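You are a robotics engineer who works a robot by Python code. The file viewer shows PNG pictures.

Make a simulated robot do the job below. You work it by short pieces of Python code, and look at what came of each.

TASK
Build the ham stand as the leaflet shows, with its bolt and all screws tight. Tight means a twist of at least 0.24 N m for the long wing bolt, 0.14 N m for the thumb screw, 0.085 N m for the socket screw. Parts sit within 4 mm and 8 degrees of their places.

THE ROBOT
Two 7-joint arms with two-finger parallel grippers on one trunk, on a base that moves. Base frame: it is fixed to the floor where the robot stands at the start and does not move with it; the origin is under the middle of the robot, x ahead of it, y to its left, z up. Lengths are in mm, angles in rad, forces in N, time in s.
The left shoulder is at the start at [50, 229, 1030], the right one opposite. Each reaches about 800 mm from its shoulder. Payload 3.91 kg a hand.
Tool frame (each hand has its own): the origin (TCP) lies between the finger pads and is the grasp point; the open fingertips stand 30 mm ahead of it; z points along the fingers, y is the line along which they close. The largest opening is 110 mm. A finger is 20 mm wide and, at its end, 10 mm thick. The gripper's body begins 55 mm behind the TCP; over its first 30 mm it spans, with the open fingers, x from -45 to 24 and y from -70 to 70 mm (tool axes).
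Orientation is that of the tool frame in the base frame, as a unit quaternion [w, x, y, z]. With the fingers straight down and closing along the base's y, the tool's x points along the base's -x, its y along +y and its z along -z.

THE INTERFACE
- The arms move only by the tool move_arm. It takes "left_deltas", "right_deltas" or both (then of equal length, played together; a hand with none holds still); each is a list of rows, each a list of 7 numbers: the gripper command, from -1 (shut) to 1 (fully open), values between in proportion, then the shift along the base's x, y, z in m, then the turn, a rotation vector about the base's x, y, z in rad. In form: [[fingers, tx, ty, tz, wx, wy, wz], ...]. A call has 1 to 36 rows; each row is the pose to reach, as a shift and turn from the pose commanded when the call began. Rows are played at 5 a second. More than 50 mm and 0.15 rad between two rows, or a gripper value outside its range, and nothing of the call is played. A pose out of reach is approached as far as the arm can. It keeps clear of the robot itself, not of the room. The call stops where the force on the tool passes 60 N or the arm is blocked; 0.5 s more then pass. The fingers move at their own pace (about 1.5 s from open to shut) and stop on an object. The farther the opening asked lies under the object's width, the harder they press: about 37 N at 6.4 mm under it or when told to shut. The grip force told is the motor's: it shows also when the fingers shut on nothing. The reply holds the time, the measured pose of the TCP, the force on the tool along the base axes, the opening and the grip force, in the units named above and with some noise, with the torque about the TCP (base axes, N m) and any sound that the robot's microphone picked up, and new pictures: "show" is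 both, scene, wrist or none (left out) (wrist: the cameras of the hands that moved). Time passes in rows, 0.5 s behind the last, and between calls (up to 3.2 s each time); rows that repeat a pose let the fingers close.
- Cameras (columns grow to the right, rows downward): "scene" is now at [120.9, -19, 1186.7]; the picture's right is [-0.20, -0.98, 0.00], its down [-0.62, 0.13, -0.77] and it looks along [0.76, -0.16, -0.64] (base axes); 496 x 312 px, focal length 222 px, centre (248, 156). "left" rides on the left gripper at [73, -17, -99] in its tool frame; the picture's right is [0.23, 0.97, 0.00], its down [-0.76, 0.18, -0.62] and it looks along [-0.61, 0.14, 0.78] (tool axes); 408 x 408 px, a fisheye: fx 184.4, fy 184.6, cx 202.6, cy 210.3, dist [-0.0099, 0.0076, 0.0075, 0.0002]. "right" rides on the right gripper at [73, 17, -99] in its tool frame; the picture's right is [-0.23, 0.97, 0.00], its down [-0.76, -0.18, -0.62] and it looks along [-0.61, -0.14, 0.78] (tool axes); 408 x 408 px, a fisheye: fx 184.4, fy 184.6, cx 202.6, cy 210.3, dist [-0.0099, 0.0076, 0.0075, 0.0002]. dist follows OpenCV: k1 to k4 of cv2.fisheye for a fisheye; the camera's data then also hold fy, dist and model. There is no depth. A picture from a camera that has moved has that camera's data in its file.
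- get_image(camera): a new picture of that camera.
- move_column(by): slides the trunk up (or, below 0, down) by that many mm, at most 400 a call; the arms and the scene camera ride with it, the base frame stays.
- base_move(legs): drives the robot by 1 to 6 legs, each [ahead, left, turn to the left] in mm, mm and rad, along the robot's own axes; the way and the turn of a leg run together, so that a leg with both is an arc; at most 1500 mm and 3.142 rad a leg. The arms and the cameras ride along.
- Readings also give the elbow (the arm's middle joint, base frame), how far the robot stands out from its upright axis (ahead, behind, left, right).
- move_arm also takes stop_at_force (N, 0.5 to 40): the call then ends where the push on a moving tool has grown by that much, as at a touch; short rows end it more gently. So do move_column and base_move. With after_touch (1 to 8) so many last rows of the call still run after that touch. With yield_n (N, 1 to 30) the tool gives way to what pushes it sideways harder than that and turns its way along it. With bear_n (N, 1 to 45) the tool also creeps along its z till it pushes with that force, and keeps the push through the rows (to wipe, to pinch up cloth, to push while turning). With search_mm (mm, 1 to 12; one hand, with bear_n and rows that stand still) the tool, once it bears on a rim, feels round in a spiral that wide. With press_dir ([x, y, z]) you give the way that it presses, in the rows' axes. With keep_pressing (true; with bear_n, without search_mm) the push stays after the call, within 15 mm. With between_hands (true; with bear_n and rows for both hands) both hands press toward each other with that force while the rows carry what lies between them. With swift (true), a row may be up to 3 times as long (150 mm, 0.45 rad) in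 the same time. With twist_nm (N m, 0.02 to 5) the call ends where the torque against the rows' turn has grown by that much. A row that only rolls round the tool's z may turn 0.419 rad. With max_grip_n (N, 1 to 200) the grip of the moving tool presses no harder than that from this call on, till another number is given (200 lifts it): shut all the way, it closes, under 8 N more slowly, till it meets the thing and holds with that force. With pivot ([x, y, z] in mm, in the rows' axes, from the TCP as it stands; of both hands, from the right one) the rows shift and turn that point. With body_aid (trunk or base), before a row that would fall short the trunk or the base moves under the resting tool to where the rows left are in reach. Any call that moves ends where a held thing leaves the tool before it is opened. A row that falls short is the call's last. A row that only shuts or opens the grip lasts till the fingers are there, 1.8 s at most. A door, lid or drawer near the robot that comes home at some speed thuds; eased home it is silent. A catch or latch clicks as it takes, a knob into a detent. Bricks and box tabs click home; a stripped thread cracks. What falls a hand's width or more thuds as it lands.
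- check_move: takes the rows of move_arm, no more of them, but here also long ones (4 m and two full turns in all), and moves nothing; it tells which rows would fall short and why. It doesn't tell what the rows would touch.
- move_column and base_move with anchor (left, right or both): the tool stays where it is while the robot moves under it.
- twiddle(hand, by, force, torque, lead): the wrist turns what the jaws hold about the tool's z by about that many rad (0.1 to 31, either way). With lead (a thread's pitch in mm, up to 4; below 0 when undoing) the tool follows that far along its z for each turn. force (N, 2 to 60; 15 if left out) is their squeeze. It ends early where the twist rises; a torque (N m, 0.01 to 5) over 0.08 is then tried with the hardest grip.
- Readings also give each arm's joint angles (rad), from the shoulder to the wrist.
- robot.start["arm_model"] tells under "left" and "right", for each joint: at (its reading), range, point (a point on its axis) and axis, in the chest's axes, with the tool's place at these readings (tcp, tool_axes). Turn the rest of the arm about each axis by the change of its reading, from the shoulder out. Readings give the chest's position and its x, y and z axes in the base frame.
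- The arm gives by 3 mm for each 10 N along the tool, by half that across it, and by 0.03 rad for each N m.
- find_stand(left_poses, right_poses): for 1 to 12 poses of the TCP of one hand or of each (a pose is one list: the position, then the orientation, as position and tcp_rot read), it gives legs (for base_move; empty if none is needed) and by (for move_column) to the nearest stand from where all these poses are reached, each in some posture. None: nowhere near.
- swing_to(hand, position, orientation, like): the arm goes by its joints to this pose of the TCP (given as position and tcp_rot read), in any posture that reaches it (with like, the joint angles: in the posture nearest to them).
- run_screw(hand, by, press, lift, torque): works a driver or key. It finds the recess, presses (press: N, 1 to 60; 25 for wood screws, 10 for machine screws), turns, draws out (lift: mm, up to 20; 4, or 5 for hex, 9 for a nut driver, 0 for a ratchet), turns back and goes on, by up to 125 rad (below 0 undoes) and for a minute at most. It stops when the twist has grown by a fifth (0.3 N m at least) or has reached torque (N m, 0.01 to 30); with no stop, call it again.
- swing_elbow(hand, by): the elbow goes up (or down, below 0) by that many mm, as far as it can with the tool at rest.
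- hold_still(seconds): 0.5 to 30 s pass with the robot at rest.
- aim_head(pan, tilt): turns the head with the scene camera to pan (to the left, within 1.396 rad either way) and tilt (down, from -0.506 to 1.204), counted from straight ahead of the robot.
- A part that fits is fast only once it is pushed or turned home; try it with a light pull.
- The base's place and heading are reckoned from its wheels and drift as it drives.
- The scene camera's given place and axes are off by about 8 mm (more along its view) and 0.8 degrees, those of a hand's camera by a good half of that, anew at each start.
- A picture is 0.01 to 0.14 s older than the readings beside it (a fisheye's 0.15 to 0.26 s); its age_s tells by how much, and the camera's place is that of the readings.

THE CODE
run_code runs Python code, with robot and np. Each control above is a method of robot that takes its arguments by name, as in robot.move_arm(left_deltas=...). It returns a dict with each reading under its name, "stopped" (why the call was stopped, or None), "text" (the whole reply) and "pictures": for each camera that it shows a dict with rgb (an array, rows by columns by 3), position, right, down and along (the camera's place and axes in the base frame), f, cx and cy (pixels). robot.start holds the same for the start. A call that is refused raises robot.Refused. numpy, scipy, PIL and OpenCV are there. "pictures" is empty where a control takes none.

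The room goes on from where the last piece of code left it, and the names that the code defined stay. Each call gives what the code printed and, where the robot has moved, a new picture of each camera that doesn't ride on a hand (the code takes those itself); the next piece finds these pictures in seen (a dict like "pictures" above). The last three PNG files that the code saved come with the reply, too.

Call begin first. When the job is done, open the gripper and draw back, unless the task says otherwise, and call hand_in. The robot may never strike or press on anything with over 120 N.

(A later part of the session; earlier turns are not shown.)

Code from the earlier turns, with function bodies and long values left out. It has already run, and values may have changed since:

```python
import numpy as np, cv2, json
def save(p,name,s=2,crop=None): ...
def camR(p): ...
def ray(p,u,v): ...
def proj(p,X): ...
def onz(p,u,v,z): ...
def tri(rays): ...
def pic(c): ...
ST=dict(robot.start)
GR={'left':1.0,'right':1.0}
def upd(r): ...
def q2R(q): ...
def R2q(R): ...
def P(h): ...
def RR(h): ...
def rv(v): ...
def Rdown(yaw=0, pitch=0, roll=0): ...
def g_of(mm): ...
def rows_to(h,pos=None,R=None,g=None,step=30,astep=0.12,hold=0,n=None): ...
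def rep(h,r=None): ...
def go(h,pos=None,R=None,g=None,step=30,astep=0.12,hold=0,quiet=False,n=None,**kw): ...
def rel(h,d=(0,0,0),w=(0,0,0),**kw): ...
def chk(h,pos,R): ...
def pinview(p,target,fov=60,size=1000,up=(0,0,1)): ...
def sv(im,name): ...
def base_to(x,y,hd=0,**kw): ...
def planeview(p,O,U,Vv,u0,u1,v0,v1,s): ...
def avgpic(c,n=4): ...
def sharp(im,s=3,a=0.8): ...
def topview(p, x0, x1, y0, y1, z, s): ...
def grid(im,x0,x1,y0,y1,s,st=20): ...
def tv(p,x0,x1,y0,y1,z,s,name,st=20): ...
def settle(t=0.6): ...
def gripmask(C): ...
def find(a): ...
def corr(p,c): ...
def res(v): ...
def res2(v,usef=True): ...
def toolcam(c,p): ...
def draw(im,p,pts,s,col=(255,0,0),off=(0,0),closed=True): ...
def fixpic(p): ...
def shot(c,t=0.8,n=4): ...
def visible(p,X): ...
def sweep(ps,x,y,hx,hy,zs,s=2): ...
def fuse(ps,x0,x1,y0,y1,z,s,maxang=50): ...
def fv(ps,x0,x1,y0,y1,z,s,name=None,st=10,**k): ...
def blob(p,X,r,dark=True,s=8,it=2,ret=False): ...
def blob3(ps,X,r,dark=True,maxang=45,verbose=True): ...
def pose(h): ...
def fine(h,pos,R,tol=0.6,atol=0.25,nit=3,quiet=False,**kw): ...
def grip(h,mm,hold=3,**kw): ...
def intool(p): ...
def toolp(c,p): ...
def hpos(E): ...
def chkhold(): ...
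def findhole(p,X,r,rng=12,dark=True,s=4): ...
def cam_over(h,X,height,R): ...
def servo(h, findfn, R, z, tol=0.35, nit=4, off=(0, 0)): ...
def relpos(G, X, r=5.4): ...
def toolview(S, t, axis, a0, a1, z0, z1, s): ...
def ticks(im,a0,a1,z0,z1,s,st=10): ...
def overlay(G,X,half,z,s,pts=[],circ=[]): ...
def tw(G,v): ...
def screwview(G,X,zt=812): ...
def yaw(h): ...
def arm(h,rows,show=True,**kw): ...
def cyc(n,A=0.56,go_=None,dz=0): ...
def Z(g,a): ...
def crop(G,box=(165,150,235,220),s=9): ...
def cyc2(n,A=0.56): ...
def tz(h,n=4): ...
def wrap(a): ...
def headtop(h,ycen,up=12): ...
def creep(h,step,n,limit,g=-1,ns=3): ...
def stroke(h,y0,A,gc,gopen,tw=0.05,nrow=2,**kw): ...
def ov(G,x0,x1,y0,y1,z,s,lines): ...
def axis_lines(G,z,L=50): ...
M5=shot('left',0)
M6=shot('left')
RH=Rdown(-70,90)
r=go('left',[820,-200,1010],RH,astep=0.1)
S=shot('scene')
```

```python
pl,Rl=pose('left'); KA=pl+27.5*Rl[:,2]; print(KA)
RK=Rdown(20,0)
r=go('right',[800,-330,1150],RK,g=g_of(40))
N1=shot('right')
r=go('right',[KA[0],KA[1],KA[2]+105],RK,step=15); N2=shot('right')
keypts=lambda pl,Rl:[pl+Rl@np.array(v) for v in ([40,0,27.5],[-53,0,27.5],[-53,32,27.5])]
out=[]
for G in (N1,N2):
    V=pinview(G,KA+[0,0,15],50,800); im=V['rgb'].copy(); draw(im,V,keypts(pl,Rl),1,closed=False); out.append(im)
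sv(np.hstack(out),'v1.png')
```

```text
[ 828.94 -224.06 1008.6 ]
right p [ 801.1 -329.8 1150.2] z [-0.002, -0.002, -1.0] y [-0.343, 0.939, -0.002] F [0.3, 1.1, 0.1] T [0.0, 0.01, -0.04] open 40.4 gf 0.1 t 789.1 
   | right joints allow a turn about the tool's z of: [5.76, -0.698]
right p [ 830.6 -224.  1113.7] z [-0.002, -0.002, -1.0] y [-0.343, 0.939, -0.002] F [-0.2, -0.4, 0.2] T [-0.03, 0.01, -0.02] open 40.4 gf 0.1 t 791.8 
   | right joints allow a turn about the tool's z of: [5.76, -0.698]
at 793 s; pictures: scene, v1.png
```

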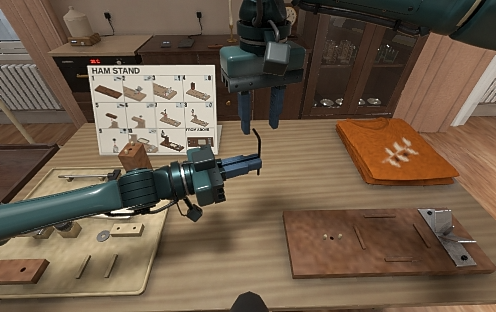

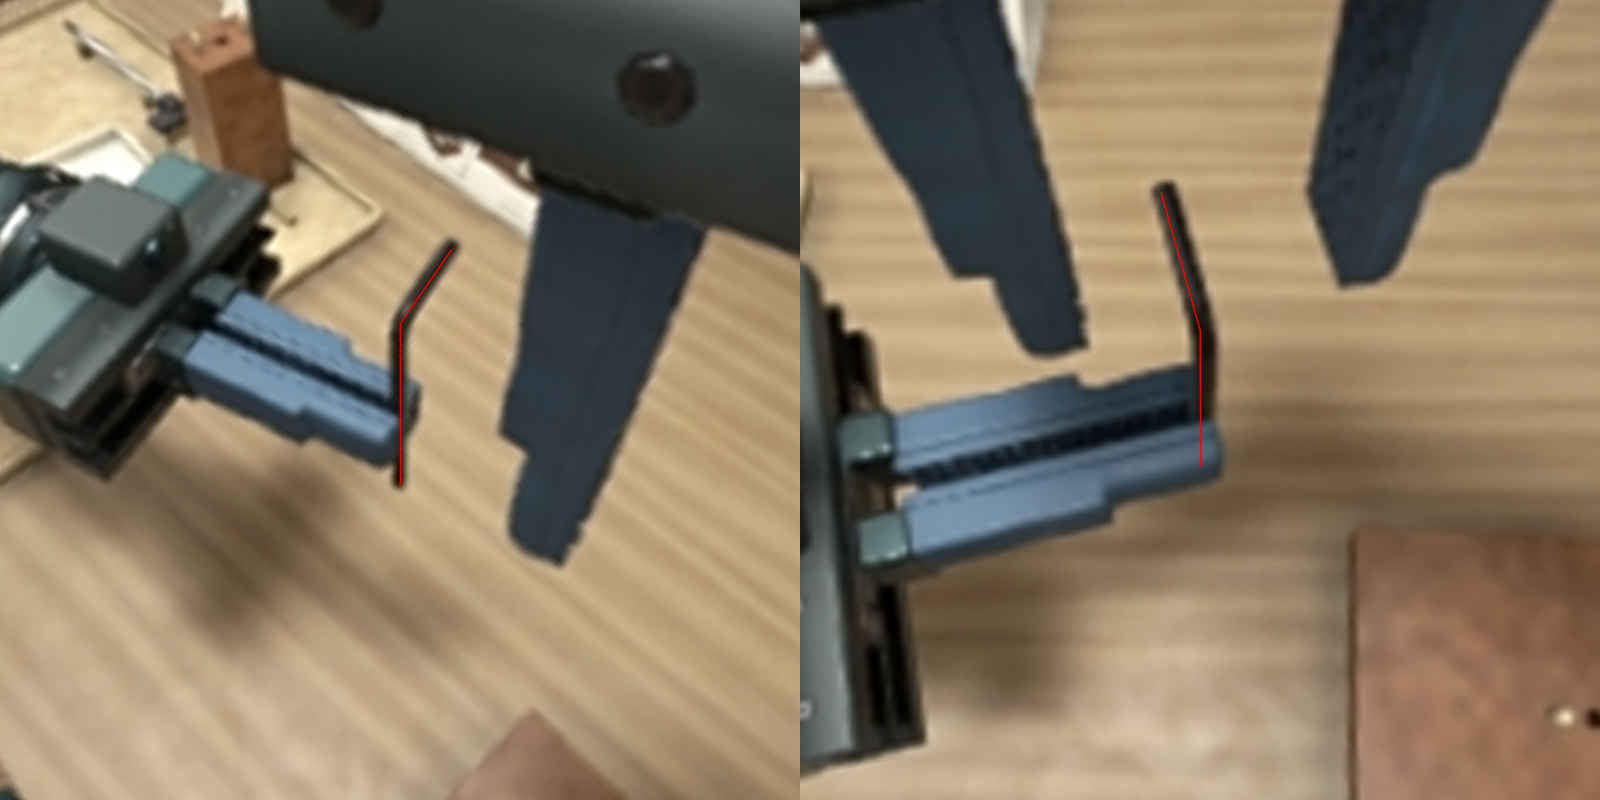

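```python
KA2=KA+0.6*Rl[:,2]
r=go('right',[KA2[0],KA2[1],KA[2]+56],RK,g=g_of(22),step=8,stop_at_force=3)
r=fine('right',[KA2[0],KA2[1],KA[2]+56],RK,tol=0.8,nit=2)
N3=shot('right'); N4=shot('left',0)
V=pinview(N3,KA+[0,0,30],40,800); im=V['rgb'].copy(); draw(im,V,[tw(N3,[0,0,96]),tw(N3,[0,0,3]),tw(N3,[-32,0,3])],1,closed=False)
sv(np.hstack([im,pinview(N4,KA+[0,0,10],45,800)['rgb']]),'v1.png')
```

```text
right p [ 827.  -223.1 1063.6] z [0.008, 0.001, -1.0] y [-0.343, 0.939, -0.001] F [0.5, 0.1, -0.2] T [-0.05, 0.03, -0.02] open 22.6 gf 0.0 t 795.0 
   | right joints allow a turn about the tool's z of: [5.76, -0.698]
fine right [ 829.45 -224.35 1064.17] err [-0.31 -0.27  0.43] [-0.09 -0.07 -0.04] F [-0.09, 0.12, 0.22] open 22.6
at 799 s; pictures: scene, v1.png
```

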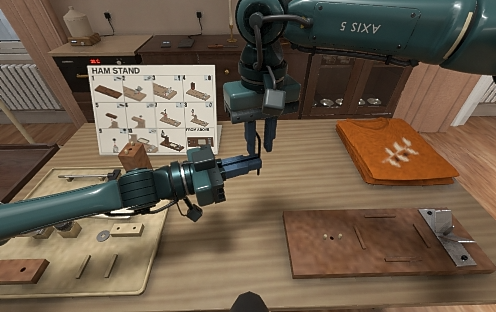

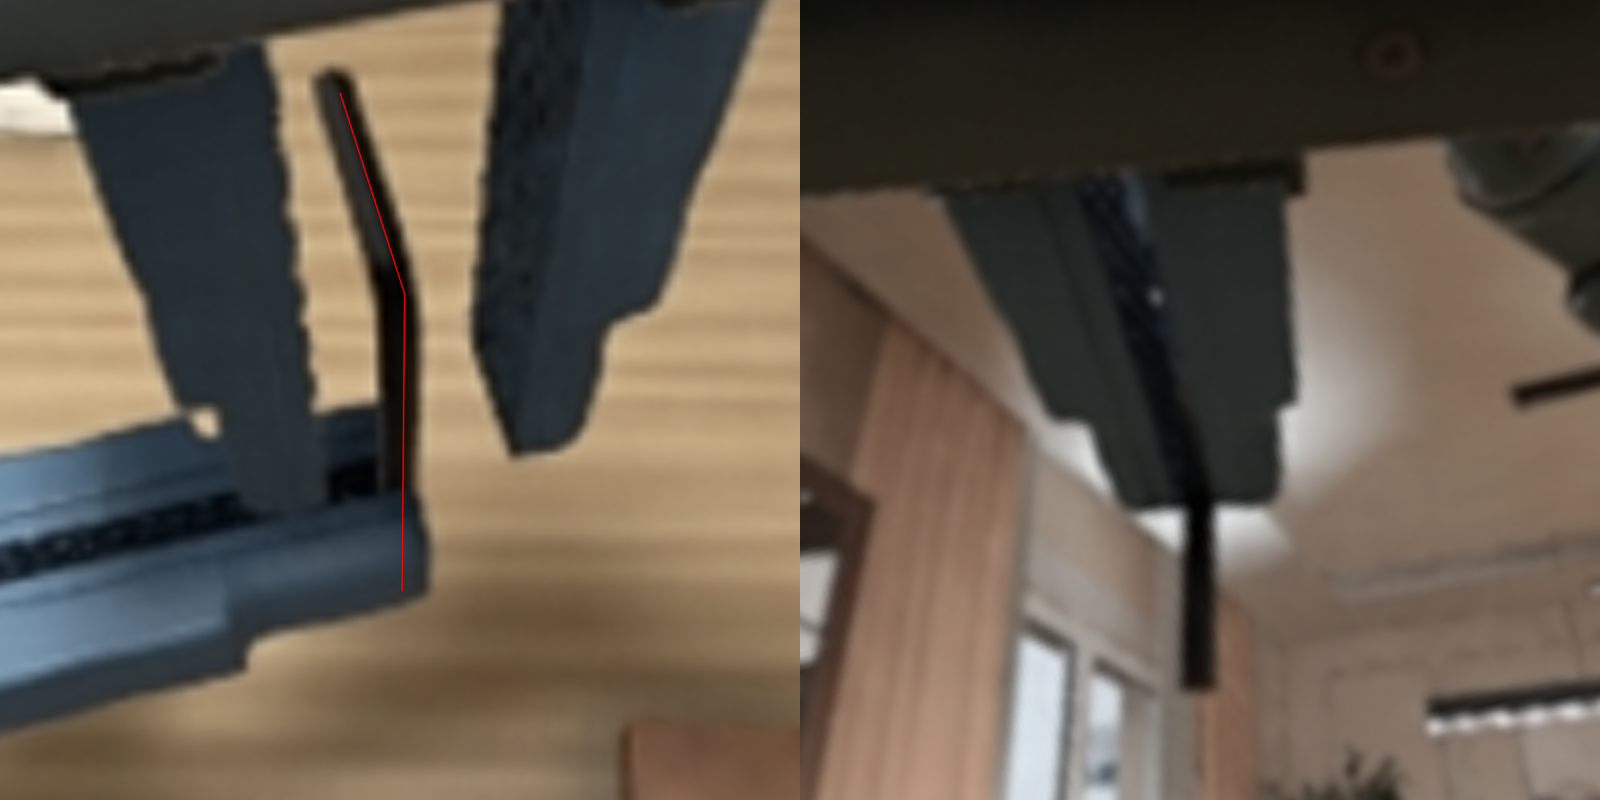

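```python
grip('right',8,hold=1); grip('right',None); r=settle(); print(r['right_mean force'],r['left_mean force'])
HO=dict(l=pose('left'),r=pose('right'))
grip('left',20,hold=2)
r=rel('left',-50*Rl[:,2],step=10); rep('right')
r=go('left',[760,20,1080],Rdown(0,0),step=25,astep=0.1)
r=upd(robot.aim_head(pan=-0.2,tilt=0.3))
bx,by,_=ST['robot x, y, heading']
r=go('right',[bx+310,by-60,1370],Rdown(-10,0),step=30); J1=shot('scene'); t1=pose('right')
r=go('right',[bx+310,by-60,1370],Rdown(-100,0)); J2=shot('scene'); t2=pose('right')
sv(np.hstack([ticks(toolview(J1,t1,[0,-1,0],-40,40,-20,110,8),-40,40,-20,110,8),ticks(toolview(J2,t2,[-1,0,0],-40,40,-20,110,8),-40,40,-20,110,8)]),'v1.png')
```

```text
right p [ 829.7 -225.1 1064.1] z [-0.002, 0.002, -1.0] y [-0.343, 0.939, 0.002] F [-0.3, 0.6, -0.3] T [-0.01, -0.03, 0.02] open 8.9 gf 0.0 t 799.9 
   | right joints allow a turn about the tool's z of: [5.76, -0.698]
right p [ 829.6 -225.  1064.1] z [-0.002, 0.002, -1.0] y [-0.343, 0.939, 0.002] F [-0.2, -0.3, -0.4] T [0.06, 0.01, 0.01] open 4.4 gf 36.6 t 801.1 
   | right joints allow a turn about the tool's z of: [5.76, -0.698]
[-0.53, 0.35, 0.13] [0.37, -0.8, -0.64]
left p [ 820.2 -199.3 1008.7] z [0.338, -0.941, 0.003] y [0.941, 0.338, -0.001] F [0.4, -0.1, -0.7] T [0.03, 0.01, 0.02] open 20.5 gf 0.0 t 802.7 
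   | left joints allow a turn about the tool's z of: [0.698, -6.283]
left p [ 801.8 -151.1 1008.7] z [0.341, -0.94, 0.004] y [0.94, 0.341, -0.001] F [-0.9, -0.7, -0.5] T [-0.02, -0.02, 0.0] open 20.5 gf 0.0 t 804.2 
   | left joints allow a turn about the tool's z of: [0.698, -6.109]
right p [ 829.7 -225.1 1064. ] z [-0.002, 0.002, -1.0] y [-0.343, 0.939, 0.002] F [0.5, -0.1, 0.4] T [0.02, 0.01, -0.03] open 4.4 gf 37.1 t 804.2 
left p [ 759.4   19.8 1080.2] z [0.002, 0.0, -1.0] y [-0.002, 1.0, -0.0] F [0.1, 0.0, -0.4] T [0.02, -0.02, 0.0] open 20.5 gf 0.1 t 808.7 
   | left joints allow a turn about the tool's z of: [0.873, -5.236]
right p [ 694.3 -270.1 1370. ] z [0.0, 0.002, -1.0] y [0.177, 0.984, 0.002] F [0.1, -0.3, 0.3] T [0.01, 0.01, 0.01] open 4.4 gf 37.2 t 812.9 
   | right joints allow a turn about the tool's z of: [5.061, -1.222]
right p [ 691.3 -271.  1369.4] z [-0.004, 0.002, -1.0] y [0.984, -0.176, -0.004] F [0.2, 0.7, -0.3] T [0.0, -0.02, 0.0] open 4.4 gf 37.2 t 816.9 
   | right joints allow a turn about the tool's z of: [3.491, -2.793]
at 818 s; pictures: scene, v1.png
```

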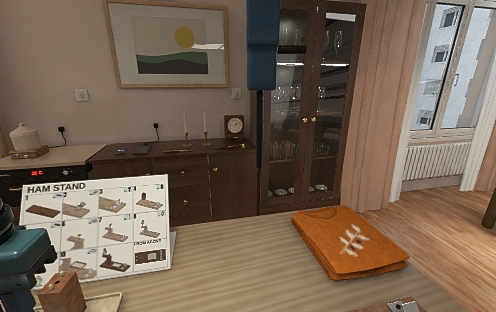

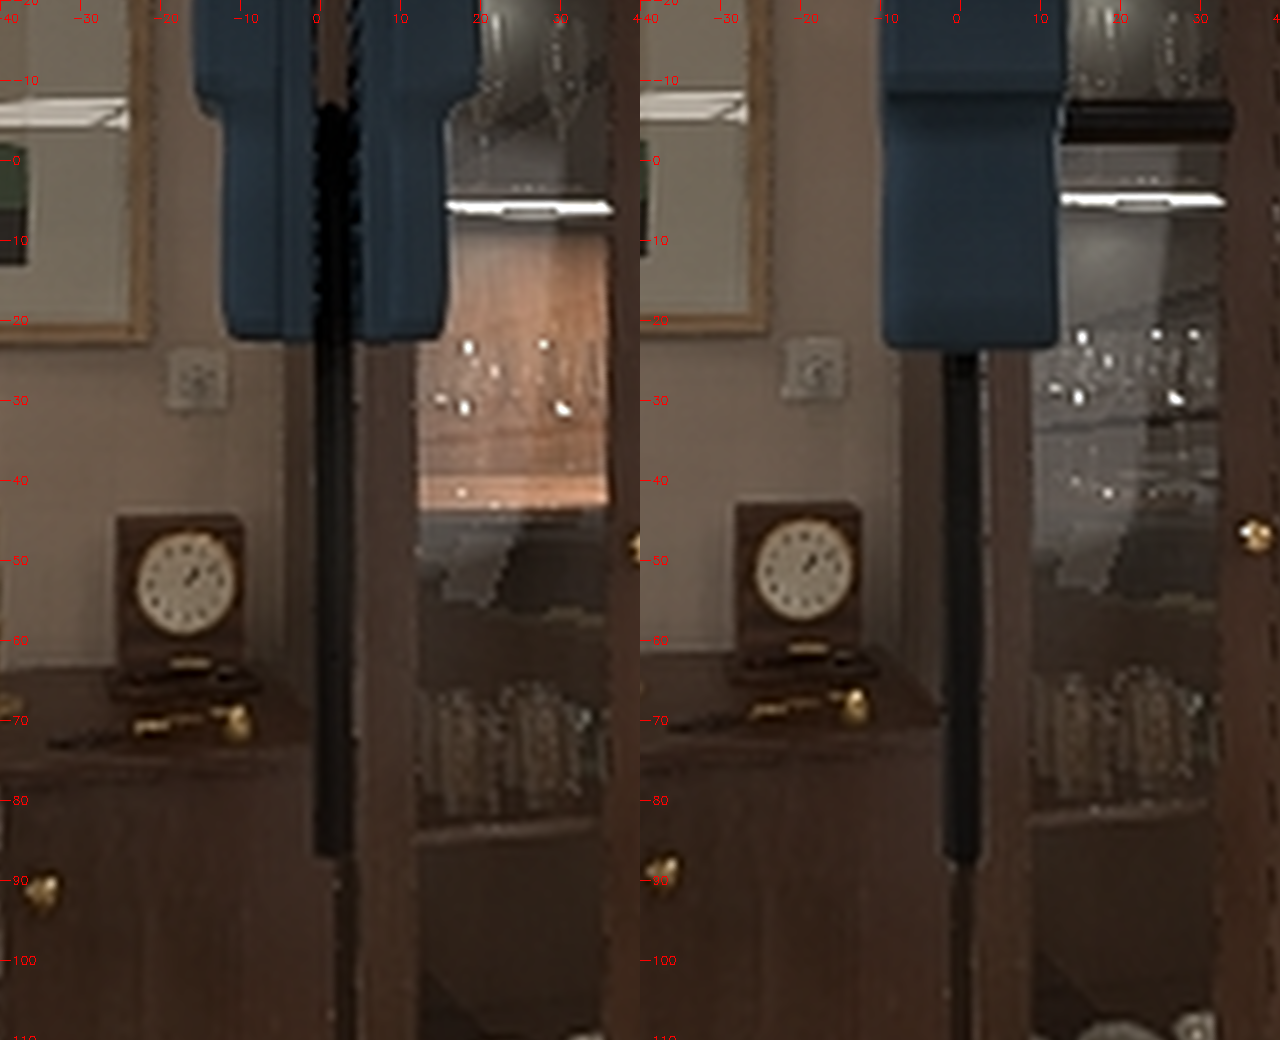

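```python
r=go('right',[760,-420,1000],Rdown(0,0),step=30,quiet=True)
r=upd(robot.aim_head(pan=-0.3,tilt=0.85))
base_to(385,-420)
r=go('right',[805,-695,975],Rdown(0,0),step=20); Q1=shot('right')
a=findhole(Q1,[733,-678,820],4.8,rng=18); print(a)
r=go('right',[920,-690,975],Rdown(0,0),step=20); Q2=shot('right')
b=findhole(Q2,[847,-671,818],4.8,rng=18); print(b)
sv(np.hstack([grid(sharp(topview(G,700,890,-730,-620,819,6),4,0.6),700,890,-730,-620,6,10) for G in (Q1,Q2)]),'v1.png')
```

```text
base [385.1, -421.5, -0.003] None
right p [ 805.5 -696.4  975.6] z [0.004, 0.0, -1.0] y [-0.002, 1.0, -0.0] F [-0.8, -0.1, 0.6] T [-0.01, -0.02, -0.03] open 4.4 gf 36.9 t 826.3 
   | right joints allow a turn about the tool's z of: [5.236, -0.698]
(array([ 728.38, -678.76,  820.  ]), 9.5, 0.94)
right p [ 919.4 -688.8  973.9] z [0.002, 0.0, -1.0] y [0.0, 1.0, 0.0] F [-0.6, 0.0, 0.8] T [-0.02, 0.03, 0.03] open 4.4 gf 36.8 t 828.7 
   | right joints allow a turn about the tool's z of: [5.585, -0.349]
(array([ 844.46, -673.8 ,  818.  ]), 9.2, 0.93)
at 829 s; pictures: scene, v1.png
```

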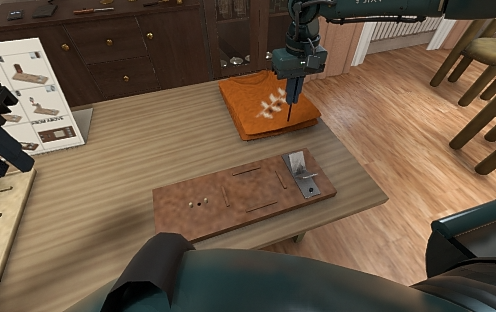

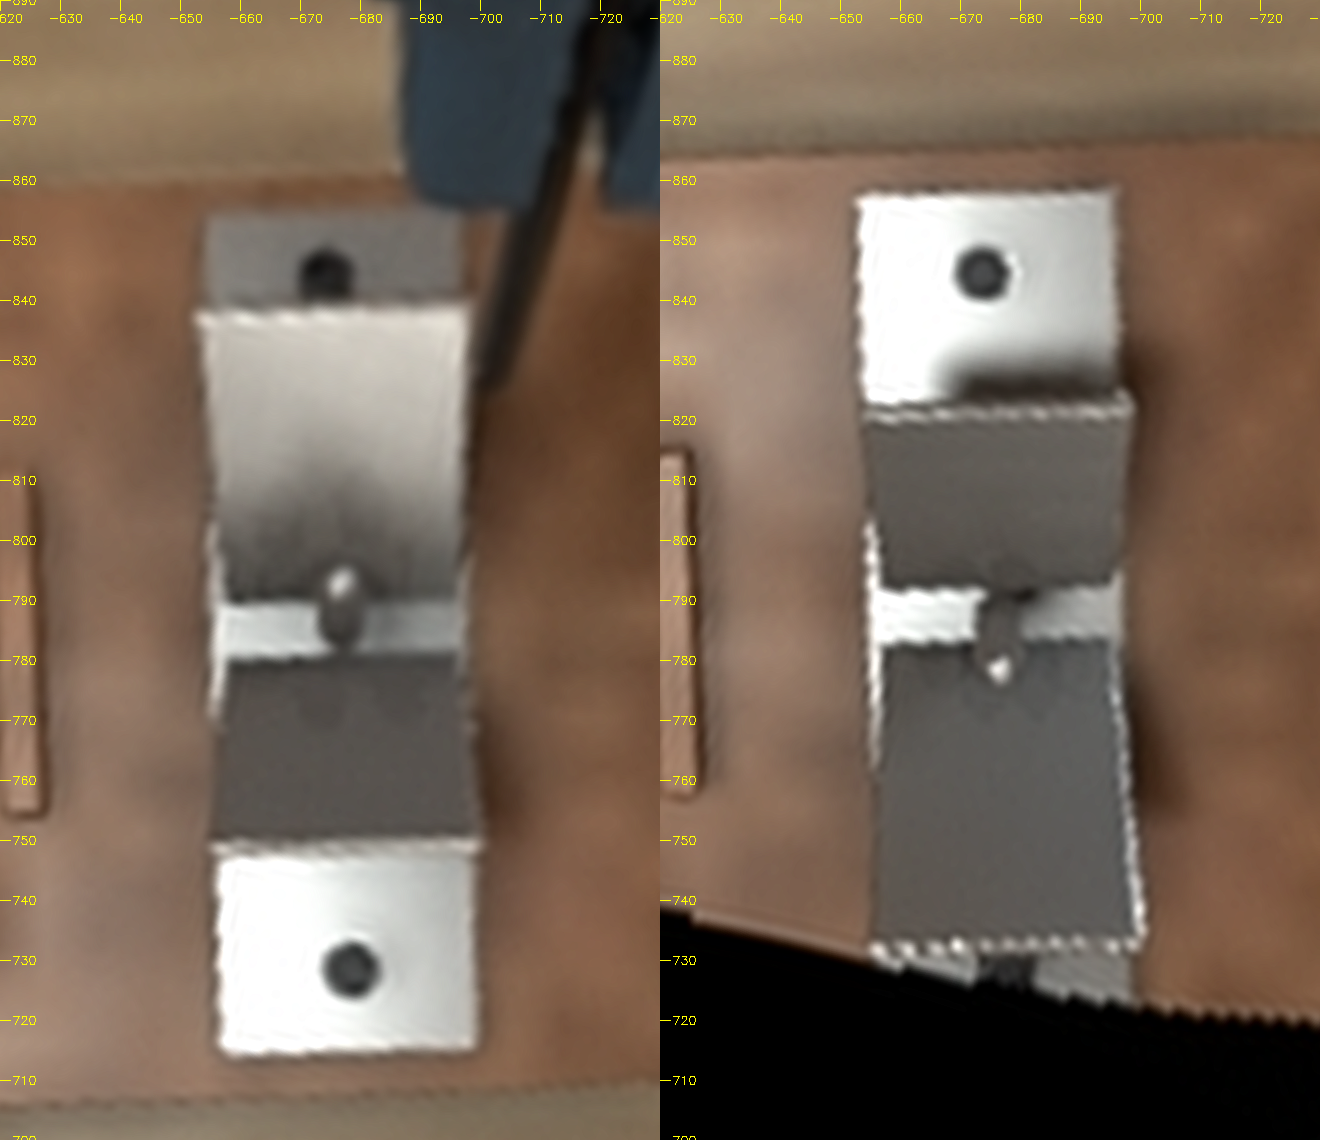

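```python
R=Rdown(0,0); KT=np.array([0.9,0,95.])
def keyview(G,X,zt):
    t=tw(G,KT); return overlay(G,X,25,zt,16,circ=[(t,2.3,(255,0,0)),([t[0],t[1],zt],4.5,(0,255,0))])
r=go('right',[729.3,-678.8,975],R,step=20,quiet=True)
r=go('right',[729.3,-678.8,924],R,step=8,stop_at_force=3)
r=fine('right',[729.3,-678.8,924],R,tol=0.8,nit=2)
Q3=shot('right'); sv(keyview(Q3,[730,-679],822.5),'v1.png')
```

```text
right p [ 729.1 -679.4  924.1] z [-0.002, 0.004, -1.0] y [0.0, 1.0, 0.004] F [-0.8, -0.5, 0.6] T [0.0, 0.0, 0.0] open 4.4 gf 37.1 t 834.3 
   | right joints allow a turn about the tool's z of: [5.061, -0.873]
fine right [ 729.53 -679.24  924.15] err [-0.23  0.44 -0.15] [-0.23 -0.09  0.02] F [-0.29, -0.14, -0.18] open 4.4
at 836 s; pictures: scene, v1.png
```

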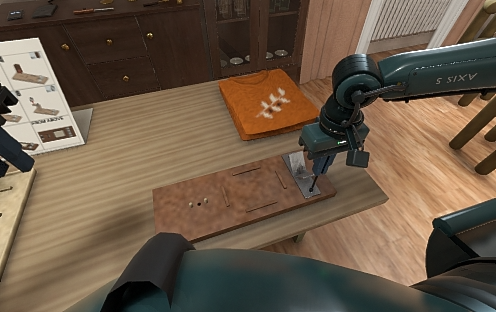

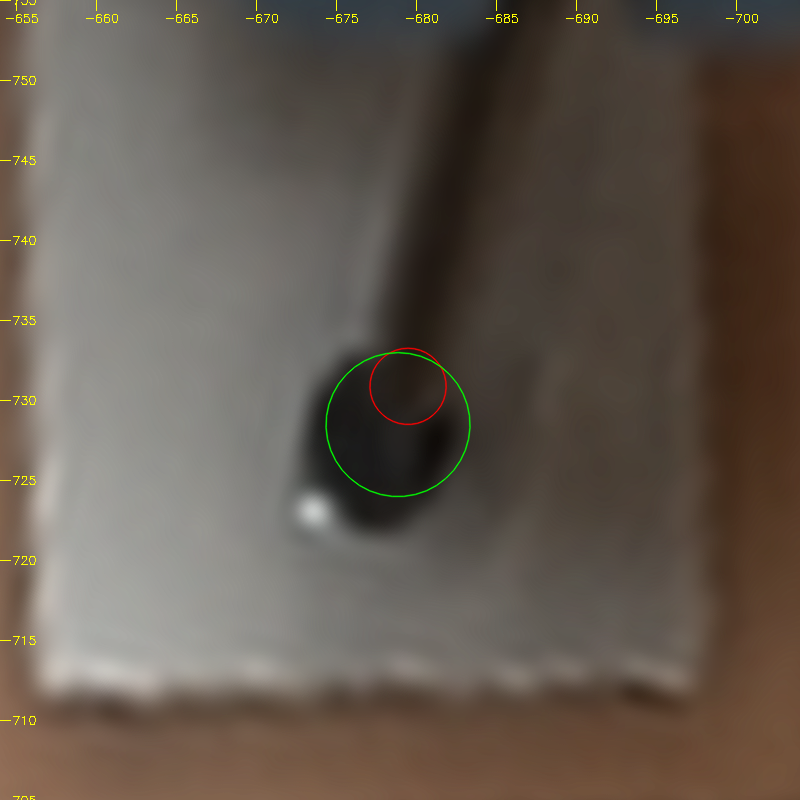

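```python
rel('right',[0,0.7,0],quiet=True); settle()
r=upd(robot.run_screw(hand='right',by=35,press=10,lift=5,torque=0.15)); rep('right',r); print(yaw('right')); print({k:v for k,v in r.items() if not k.startswith('left') and k not in('text','pictures')})
Q4=shot('right'); sv(keyview(Q4,[730,-679],819),'v1.png')
```

```text
right p [ 726.9 -679.8  920.4] z [-0.009, 0.008, -1.0] y [-0.988, -0.152, 0.008] F [-0.5, 0.1, 0.8] T [0.01, 0.01, 0.01] open 4.4 gf 36.8 t 905.6 
   | turned: 4.747
98.76215972602468
{'stopped': None, 't': 905.6, 'right_position': [726.9, -679.8, 920.4], 'right_tcp_rot': [0.0, 0.759, -0.651, -0.006], 'right_ft_force': [-0.5, 0.1, 0.8], 'right_wrist_torque': [0.01, 0.01, 0.01], 'right_opening': 4.4, 'right_gripper_force': 36.8, 'right_joint angles': [1.281, 1.192, -1.414, 2.257, -1.714, 1.548, 2.468], 'right_elbow': [560.3, -933.4, 1118.8], 'trunk travel left (down, up)': [-374.0, 129.0], 'robot x, y, heading': [385.1, -421.8, -0.003], 'stands out': [420.0, 295.0, 543.0, 572.0], 'chest position': [387.3, -419.4, 1154.3], 'chest axes': [[1.0, -0.0058, 0.0], [0.0058, 1.0, 0.0], [0.0, 0.0, 1.0]], 'head pan, tilt': [-0.298, 0.85], 'turned': 4.747}
at 906 s; pictures: scene, v1.png
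```

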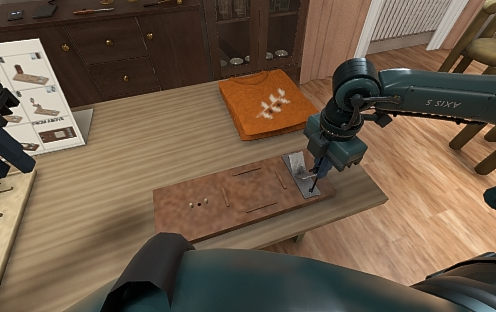

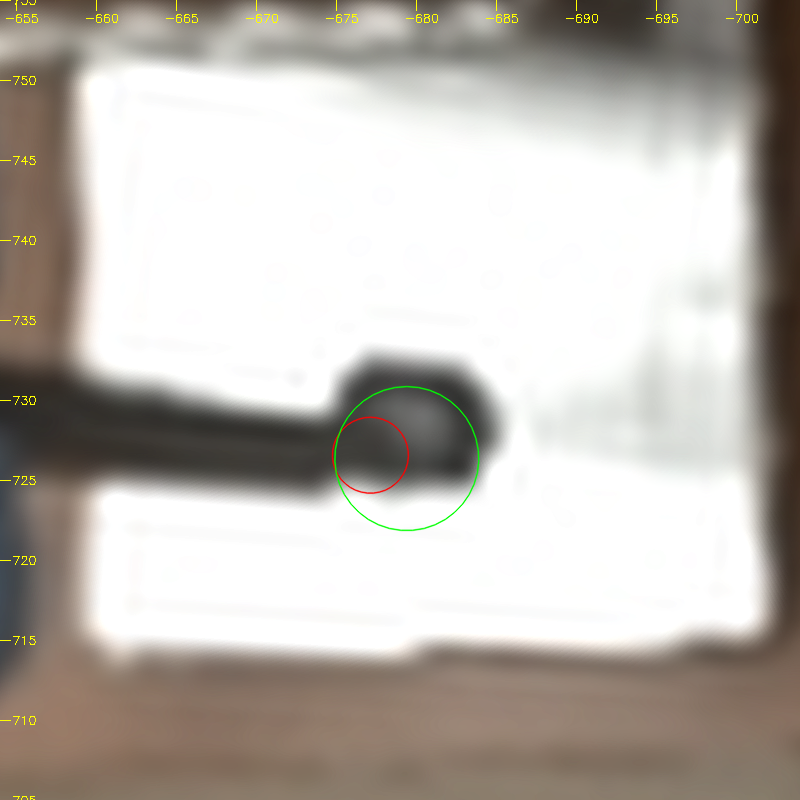

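```python
def spin(h,ytarget_unwrapped_delta,tipv,g=None,step=0.3,**kw):
    # turn about the vertical through the tool point tipv by the given degrees
    a=np.radians(ytarget_unwrapped_delta); n=int(np.ceil(abs(a)/step)); g=GR[h] if g is None else g
    off=RR(h)@np.array(tipv,float); rows=[]
    for i in range(n):
        b=a*(i+1)/n; d=off-rv([0,0,b])@off; rows.append([g,d[0]/1000,d[1]/1000,0,0,0,b])
    return arm(h,rows,**kw)
rel('right',[0,0,3],quiet=True)
r=spin('right',170,KT,step=0.15); r=spin('right',110,KT,step=0.15)
R=Rdown(20,0); tp=np.array([728.4,-679.2,0])-R@KT; tp[2]=923
r=fine('right',tp,R,tol=0.7,nit=2)
Q3=shot('right'); sv(keyview(Q3,[730,-679],821),'v1.png')
```

```text
right p [ 725.6 -679.5  923.1] z [0.008, -0.006, -1.0] y [1.0, -0.02, 0.009] F [0.6, -0.7, -0.8] T [0.01, 0.0, 0.01] open 4.4 gf 37.1 t 911.3 
   | right joints allow a turn about the tool's z of: [3.491, -2.443]
   yaw -91.1 
right p [ 727.2 -679.5  923.8] z [0.005, 0.005, -1.0] y [-0.322, 0.947, 0.003] F [0.6, 1.2, -0.1] T [0.01, 0.0, -0.02] open 4.4 gf 36.9 t 914.2 
   | right joints allow a turn about the tool's z of: [5.411, -0.524]
   yaw 18.8 
fine right [ 728.68 -678.85  923.35] err [ 0.57 -0.04 -0.35] [0.07 0.39 0.09] F [-0.19, -0.4, -0.27] open 4.4
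at 919 s; pictures: scene, v1.png
```

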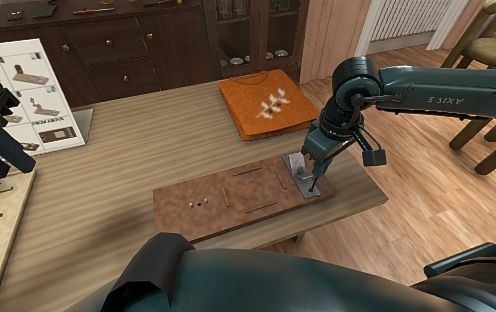

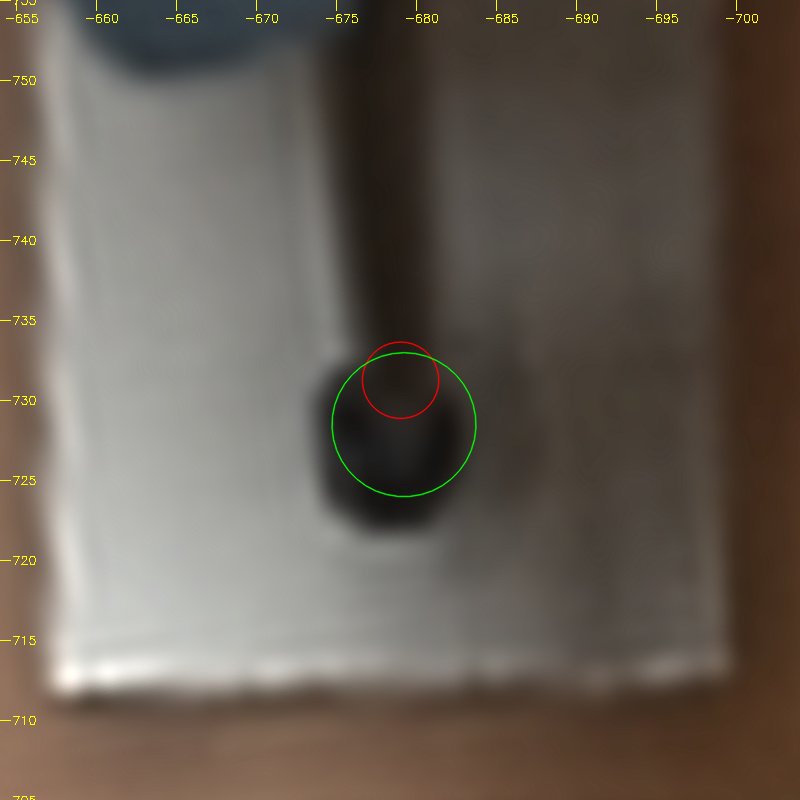

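```python
rel('right',[-0.2,0.9,0],quiet=True)
r=rel('right',[0,0,-14],step=0.7,stop_at_force=2.5); settle(); print(pose('right')[0])
for k in range(4):
    r=spin('right',-20,KT,step=0.05,bear_n=5)
```

```text
right p [ 728.8 -677.2  913. ] z [0.007, -0.003, -1.0] y [-0.343, 0.939, -0.005] F [0.0, 0.3, 0.4] T [0.0, 0.03, 0.02] open 4.4 gf 37.2 t 922.8 STOP: stopped in row 17 (right hand): the force on the tool changed by as much as was asked; the commanded pose now lies on the row's line, as far along as the tool got
   | right joints allow a turn about the tool's z of: [5.411, -0.524]
   | stopped in row 17 (right hand): the force on the tool changed by as much as was asked; the commanded pose now lies on the row's line, as far along as the tool got
[ 729.24 -677.02  913.31]
right p [ 730.3 -677.   910.6] z [0.004, -0.006, -1.0] y [0.002, 1.0, -0.006] F [-1.0, -1.4, 5.9] T [-0.03, 0.08, 0.0] open 4.4 gf 36.4 t 925.2 
   | right joints allow a turn about the tool's z of: [5.061, -0.873]
   yaw -0.1 
right p [ 730.7 -677.2  910.5] z [-0.001, -0.006, -1.0] y [0.345, 0.939, -0.006] F [-0.5, -0.2, 4.9] T [-0.05, 0.05, 0.0] open 4.4 gf 37.3 t 927.2 
   | right joints allow a turn about the tool's z of: [4.712, -1.222]
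   yaw -20.2 
right p [ 730.1 -678.   909.3] z [0.0, 0.0, -1.0] y [0.638, 0.77, 0.0] F [-0.1, 0.6, 4.1] T [0.07, -0.03, 0.03] open 4.4 gf 37.4 t 928.9 
   | right joints allow a turn about the tool's z of: [4.363, -1.571]
   yaw -39.6 
right p [ 729.9 -678.1  909.2] z [-0.001, -0.002, -1.0] y [0.864, 0.504, -0.002] F [0.0, 0.4, 4.6] T [0.06, 0.0, 0.02] open 4.4 gf 37.4 t 930.8 
   | right joints allow a turn about the tool's z of: [4.014, -1.92]
   yaw -59.7
at 931 s; pictures: scene
```

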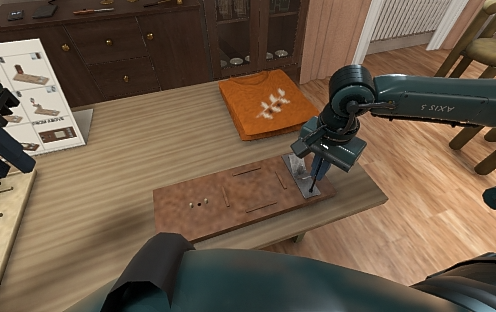

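```python
Q5=shot('right'); sv(keyview(Q5,[730,-679],819),'v1.png')
r=go('left',[745,-440,1000],Rdown(-45,30),g=1,quiet=True)
r=go('left',[745,-540,920],Rdown(-85,48),step=20,quiet=True)
r=go('left',[745,-575,868],Rdown(-85,48),step=10,stop_at_force=5)
L1=shot('left'); sv(pinview(L1,[740,-678,835],30,900),'v2.png')
```

```text
left p [ 743.8 -575.2  867.5] z [0.065, -0.74, -0.67] y [0.996, 0.09, -0.003] F [0.7, 0.7, 0.4] T [0.02, 0.0, 0.04] open 109.4 gf 0.0 t 938.6 
   | left joints allow a turn about the tool's z of: [1.222, -5.061]
at 939 s; pictures: scene, v1.png, v2.png
```

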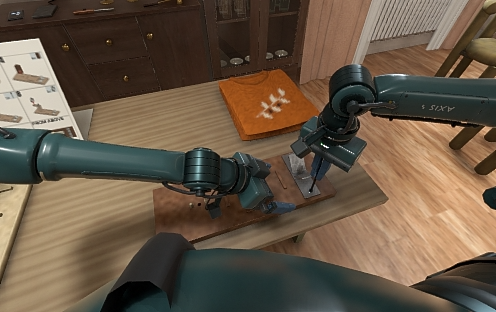

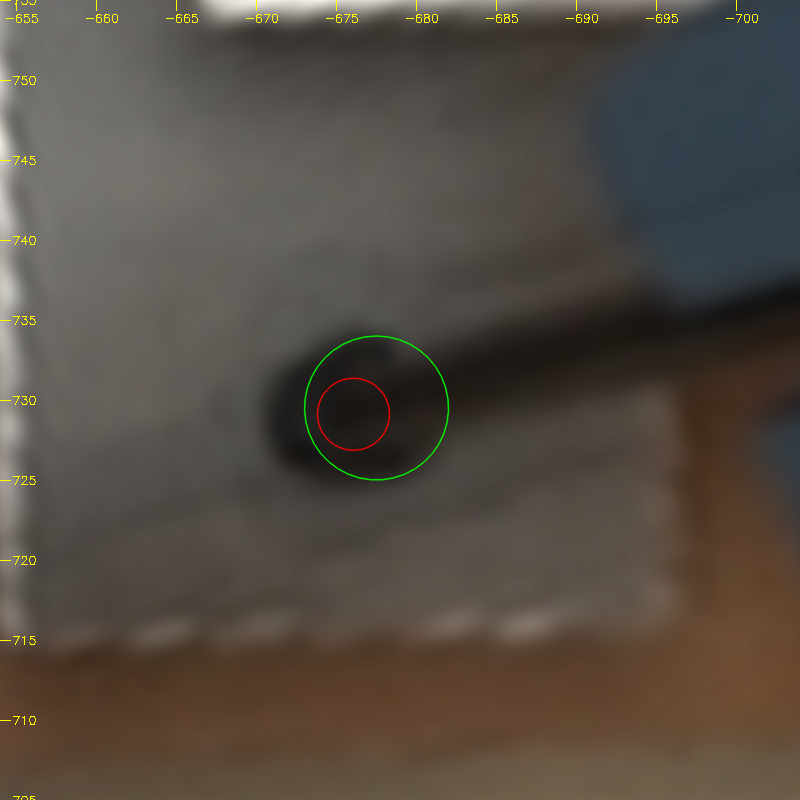

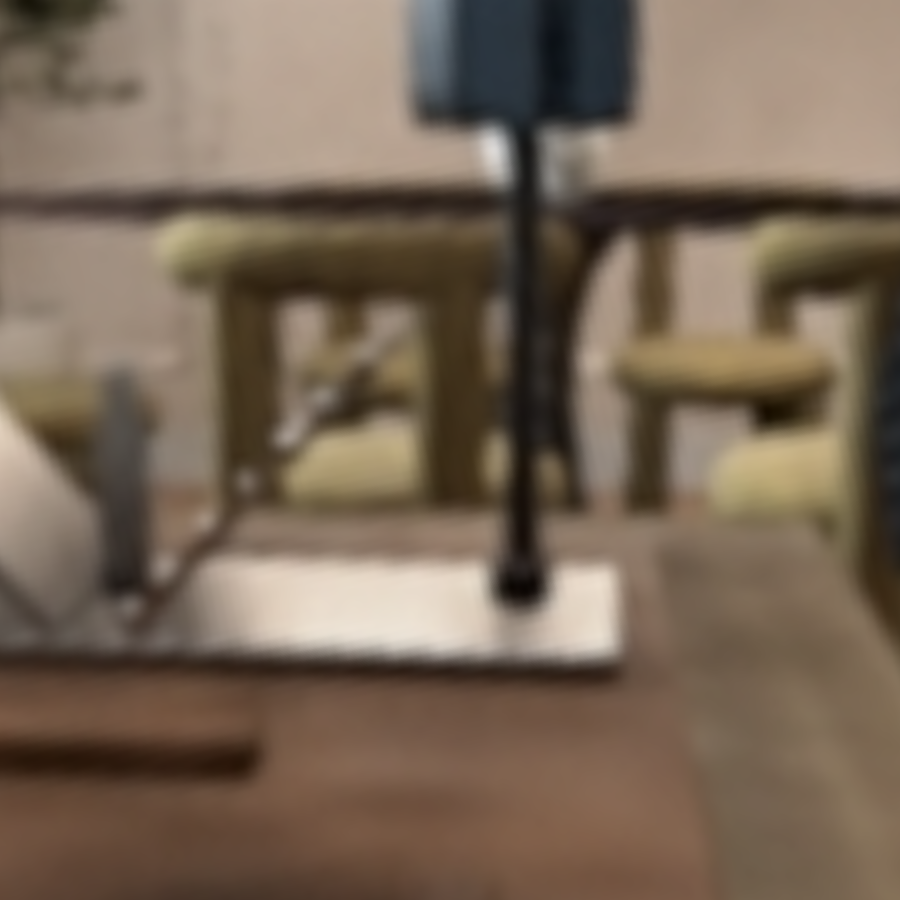

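```python
r=go('left',[745,-545,875],Rdown(-85,48),step=10,quiet=True)
for k in range(5):
    r=spin('right',-40,KT,step=0.05,bear_n=5,twist_nm=0.15)
    if r['stopped'] or ST['right_wrist_torque'][2]>0.08: break
```

```text
right p [ 729.3 -678.4  909.3] z [0.002, 0.001, -1.0] y [0.985, -0.17, 0.001] F [1.4, -0.3, 4.5] T [0.07, -0.06, -0.01] open 4.4 gf 36.9 t 944.3 
   | right joints allow a turn about the tool's z of: [3.316, -2.618]
   yaw -99.8 
right p [ 728.4 -677.7  910.8] z [0.004, -0.005, -1.0] y [0.646, -0.763, 0.006] F [1.0, -0.2, 4.3] T [-0.05, -0.01, 0.03] open 4.4 gf 36.6 t 947.4 
   | right joints allow a turn about the tool's z of: [2.618, -3.316]
   yaw -139.8 
right p [ 728.5 -677.5  910.7] z [0.0, -0.002, -1.0] y [0.006, -1.0, 0.002] F [0.4, -1.7, 4.3] T [-0.06, -0.05, 0.01] open 4.4 gf 36.7 t 950.5 
   | right joints allow a turn about the tool's z of: [1.92, -4.014]
   yaw -179.7 
right p [ 728.3 -677.4  910.5] z [0.006, 0.004, -1.0] y [-0.638, -0.77, -0.007] F [0.6, -1.1, 4.3] T [-0.11, -0.04, 0.03] open 4.4 gf 36.8 t 953.6 
   | right joints allow a turn about the tool's z of: [1.222, -4.712]
   yaw 140.4 
right p [ 729.1 -676.5  909. ] z [-0.001, -0.004, -1.0] y [-0.985, -0.173, 0.002] F [-1.2, -2.7, 5.2] T [-0.23, 0.06, 0.01] open 4.4 gf 37.0 t 957.0 
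   | right joints allow a turn about the tool's z of: [0.524, -5.411]
   yaw 100.0
at 957 s; pictures: scene
```

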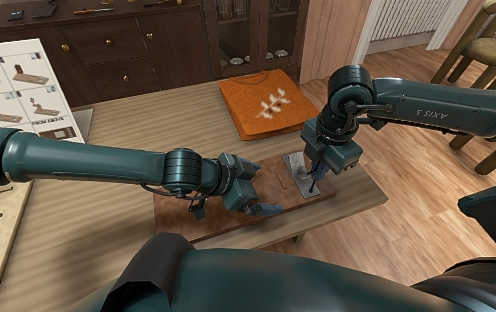

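```python
def key_in(X,yw,zup):
    R=Rdown(yw,0); tp=np.array([X[0],X[1],0])-R@KT; tp[2]=zup
    fine('right',tp,R,tol=0.6,nit=2)
    r=rel('right',[0,0,-14],step=0.7,stop_at_force=2.5,quiet=True); print('touch',pose('right')[0])
def key_out_back(deg=245):
    rel('right',[0,0,9],step=1.5,quiet=True); print('out',P('right'),ST['right_ft_force'])
    spin('right',deg/2,KT,step=0.15,show=False); spin('right',deg/2,KT,step=0.15,show=False); print('yaw',yaw('right'))
def key_turn(n,deg=40,tw_=0.15,step=0.05,bear=5):
    for k in range(n):
        r=spin('right',-deg,KT,step=step,bear_n=bear,twist_nm=tw_,show=False)
        print('yaw %.1f'%yaw('right'),P('right'),'F',ST['right_ft_force'],'T',ST['right_wrist_torque'],'open',ST['right_opening'],(r['stopped'] or '')[:70],[l for l in r['text'].split('\n') if not any(l.startswith(k) for k in ('t:','left','right','trunk','robot x','stands','chest','head','stopped')) and l.strip()])
        if r['stopped'] or ST['right_wrist_torque'][2]>0.1: return r
    return r
key_out_back(245)
key_in((728.9,-677.6),-15,917)
r=key_turn(6)
```

```text
out [ 729.  -677.5  917.1] [-0.4, -0.2, -0.6]
yaw -14.818810878660493
fine right [ 730.7  -677.85  917.1 ] err [-0.93  0.02 -0.1 ] [ 0.   -0.19  0.38] F [0.0, 0.0, -0.2] open 4.4
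right p [ 730.1 -677.4  911.7] z [-0.004, 0.001, -1.0] y [0.266, 0.964, -0.001] F [-0.5, -0.3, -0.5] T [0.0, 0.03, 0.01] open 4.4 gf 37.3 t 971.1 STOP: stopped in row 10 (right hand): the force on the tool changed by as much as was asked; the commanded pose now lies on the row's line, as far along as the tool got
   | right joints allow a turn about the tool's z of: [4.887, -1.047]
   | stopped in row 10 (right hand): the force on the tool changed by as much as was asked; the commanded pose now lies on the row's line, as far along as the tool got
touch [ 730.67 -677.59  912.34]
yaw -54.9 [ 731.4 -678.1  908.8] F [-1.0, -0.8, 4.2] T [-0.02, 0.12, 0.0] open 4.4  []
yaw -94.9 [ 729.6 -678.5  908.2] F [-1.7, -1.0, 8.7] T [-0.04, 0.08, 0.01] open 4.4  []
yaw -135.2 [ 729.1 -678.7  908.1] F [-0.3, 0.1, 3.7] T [0.04, 0.07, 0.03] open 4.4  []
yaw -175.1 [ 727.9 -679.   908.7] F [-2.3, 1.8, 4.6] T [0.02, 0.14, 0.02] open 4.4  []
yaw 145.0 [ 727.9 -677.4  908.7] F [-1.7, -0.3, 3.5] T [0.0, 0.14, 0.0] open 4.4  []
yaw 105.0 [ 729.9 -677.   908.4] F [-1.0, -2.0, 5.0] T [-0.05, 0.1, 0.18] open 4.4  []
at 992 s; pictures: scene
```

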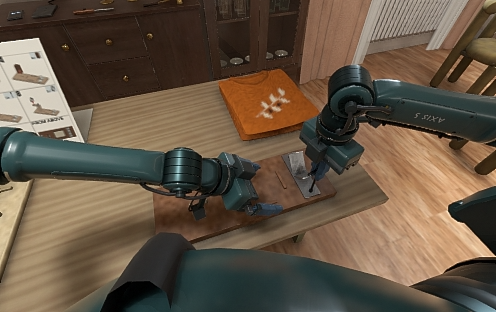

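```python
ts=[]
for i in range(8): r=settle(0.5); ts.append(r['right_wrist_torque'][2])
print(ts,np.mean(ts)); rep('right',r)
```

```text
[0.13, 0.08, 0.08, 0.07, 0.06, 0.05, 0.06, 0.03] 0.07
right p [ 730.  -676.9  908.4] z [0.004, -0.008, -1.0] y [-0.967, -0.254, -0.002] F [-1.7, -1.3, 4.9] T [-0.08, 0.08, 0.03] open 4.4 gf 37.4 t 996.1
at 996 s; pictures: scene
```

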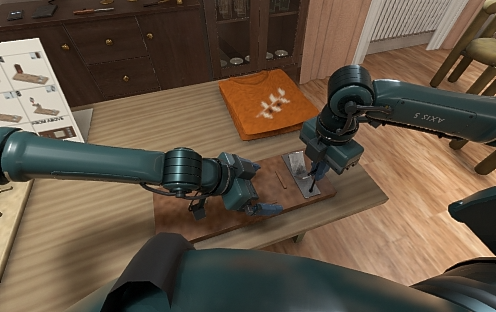

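```python
def probe(h,step,n,limit,g=-1):
    for i in range(n):
        r=arm(h,[Z(g,-step)],show=False); t=r[h+'_wrist_torque'][2]
        print('yaw %.1f'%yaw(h),'Tz',t,'F',ST[h+'_ft_force'],'open',ST[h+'_opening'],[l for l in r['text'].split('\n') if not any(l.startswith(k) for k in ('t:','left','right','trunk','robot x','stands','chest','head')) and l.strip()])
        if t>limit: return True
    return False
probe('right',0.015,8,0.17)
```

```text
yaw 104.2 Tz 0.06 F [-0.7, -0.6, 4.9] open 4.4 []
yaw 103.5 Tz 0.14 F [-0.8, -0.5, 5.2] open 4.4 []
yaw 102.5 Tz 0.14 F [-0.8, -1.3, 4.6] open 4.4 []
yaw 101.8 Tz 0.16 F [-2.6, -1.9, 4.9] open 4.4 []
yaw 100.6 Tz 0.14 F [0.2, -1.2, 4.8] open 4.4 []
yaw 100.0 Tz 0.17 F [-1.9, -2.0, 4.6] open 4.4 []
yaw 99.2 Tz 0.13 F [-1.0, -1.2, 4.5] open 4.4 []
yaw 98.2 Tz 0.17 F [-1.1, -0.4, 4.0] open 4.4 []
at 1000 s; pictures: scene
```

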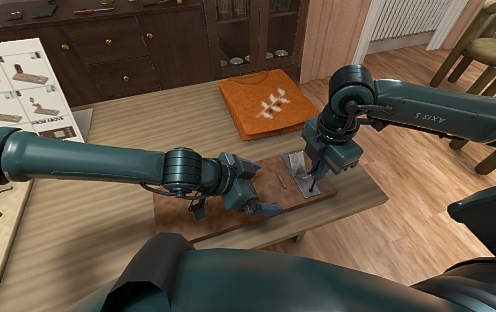

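```python
settle(2); arm('right',[Z(-1,0.015)],show=False)
rel('right',[0,0,10],step=1.5,quiet=True); print(P('right'),ST['right_ft_force'])
rel('right',[0,0,55],step=10,quiet=True)
r=go('left',[760,-480,960],Rdown(-70,40),quiet=True)
spin('right',100,KT,step=0.15,show=False)
R=Rdown(-160,0); X=np.array([845.1,-672.7,0]); tp=X-R@KT
r=go('right',[tp[0],tp[1],975],R,step=20,quiet=True)
r=go('right',[tp[0],tp[1],920],R,step=8,stop_at_force=3)
Q3=shot('right'); print(Q3['tcp']); sv(keyview(Q3,[845,-673],818.5),'v1.png')
```

```text
[ 730.6 -677.3  917.1] [-1.1, 0.0, -1.4]
right p [ 844.3 -674.1  919.5] z [0.003, -0.004, -1.0] y [0.339, -0.941, 0.004] F [-0.5, 0.3, -0.1] T [0.04, 0.0, 0.01] open 4.4 gf 36.8 t 1013.6 
   | right joints allow a turn about the tool's z of: [2.618, -3.491]
[ 843.63 -673.61  920.81]
at 1014 s; pictures: scene, v1.png
```

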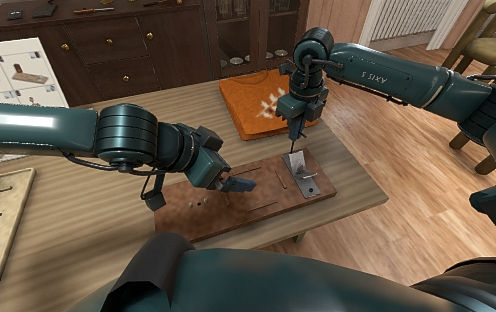

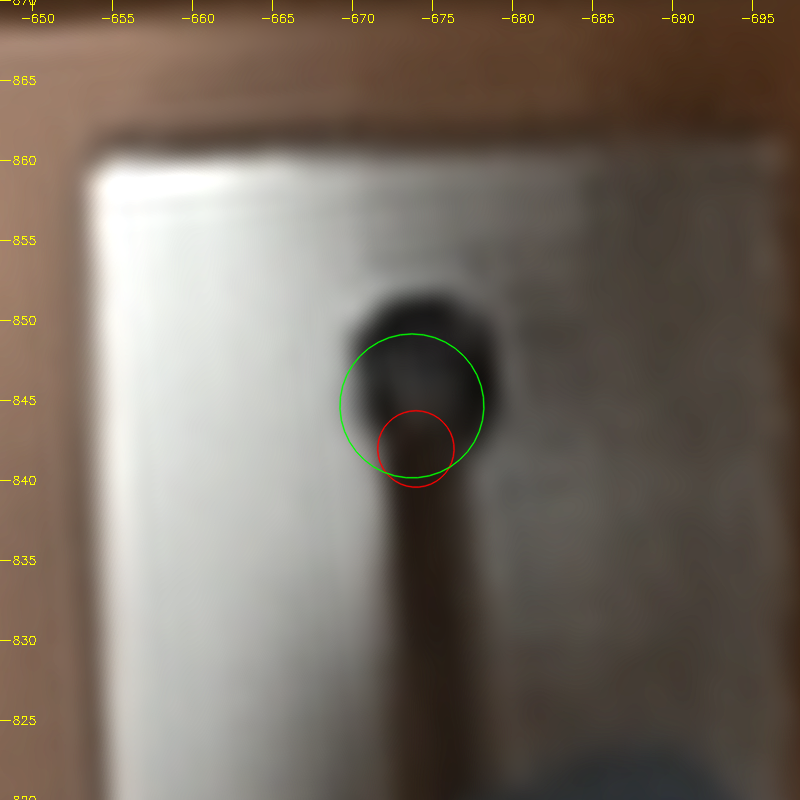

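```python
rel('right',[0.6,-0.8,0],quiet=True)
r=rel('right',[0,0,-14],step=0.7,stop_at_force=2.5,quiet=True); print('touch',pose('right')[0])
r=key_turn(8,deg=12,tw_=0.12,step=0.025)
```

```text
right p [ 842.9 -676.6  912.7] z [0.003, -0.004, -1.0] y [0.339, -0.941, 0.004] F [1.3, 0.3, 0.8] T [0.01, 0.01, -0.01] open 4.4 gf 36.9 t 1017.7 STOP: stopped in row 12 (right hand): the force on the tool changed by as much as was asked; the commanded pose now lies on the row's line, as far along as the tool got
   | right joints allow a turn about the tool's z of: [2.618, -3.491]
   | stopped in row 12 (right hand): the force on the tool changed by as much as was asked; the commanded pose now lies on the row's line, as far along as the tool got
touch [ 842.61 -676.36  912.46]
yaw -171.9 [ 844.4 -675.   911.1] F [0.3, 1.4, 3.7] T [0.08, -0.05, 0.03] open 4.4  []
yaw 175.8 [ 845.3 -674.6  911.3] F [-1.4, 0.1, 5.6] T [0.06, 0.08, -0.02] open 4.4  []
yaw 163.8 [ 844.8 -673.5  908.5] F [-0.3, 0.1, 5.9] T [0.08, 0.02, 0.02] open 4.4  []
yaw 158.8 [ 844.8 -673.5  908.5] F [-0.4, 0.0, 0.5] T [-0.01, -0.05, 0.05] open 4.4 stopped in row 5 (right hand): the torque grew by the amount asked; th []
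at 1026 s; pictures: scene
```

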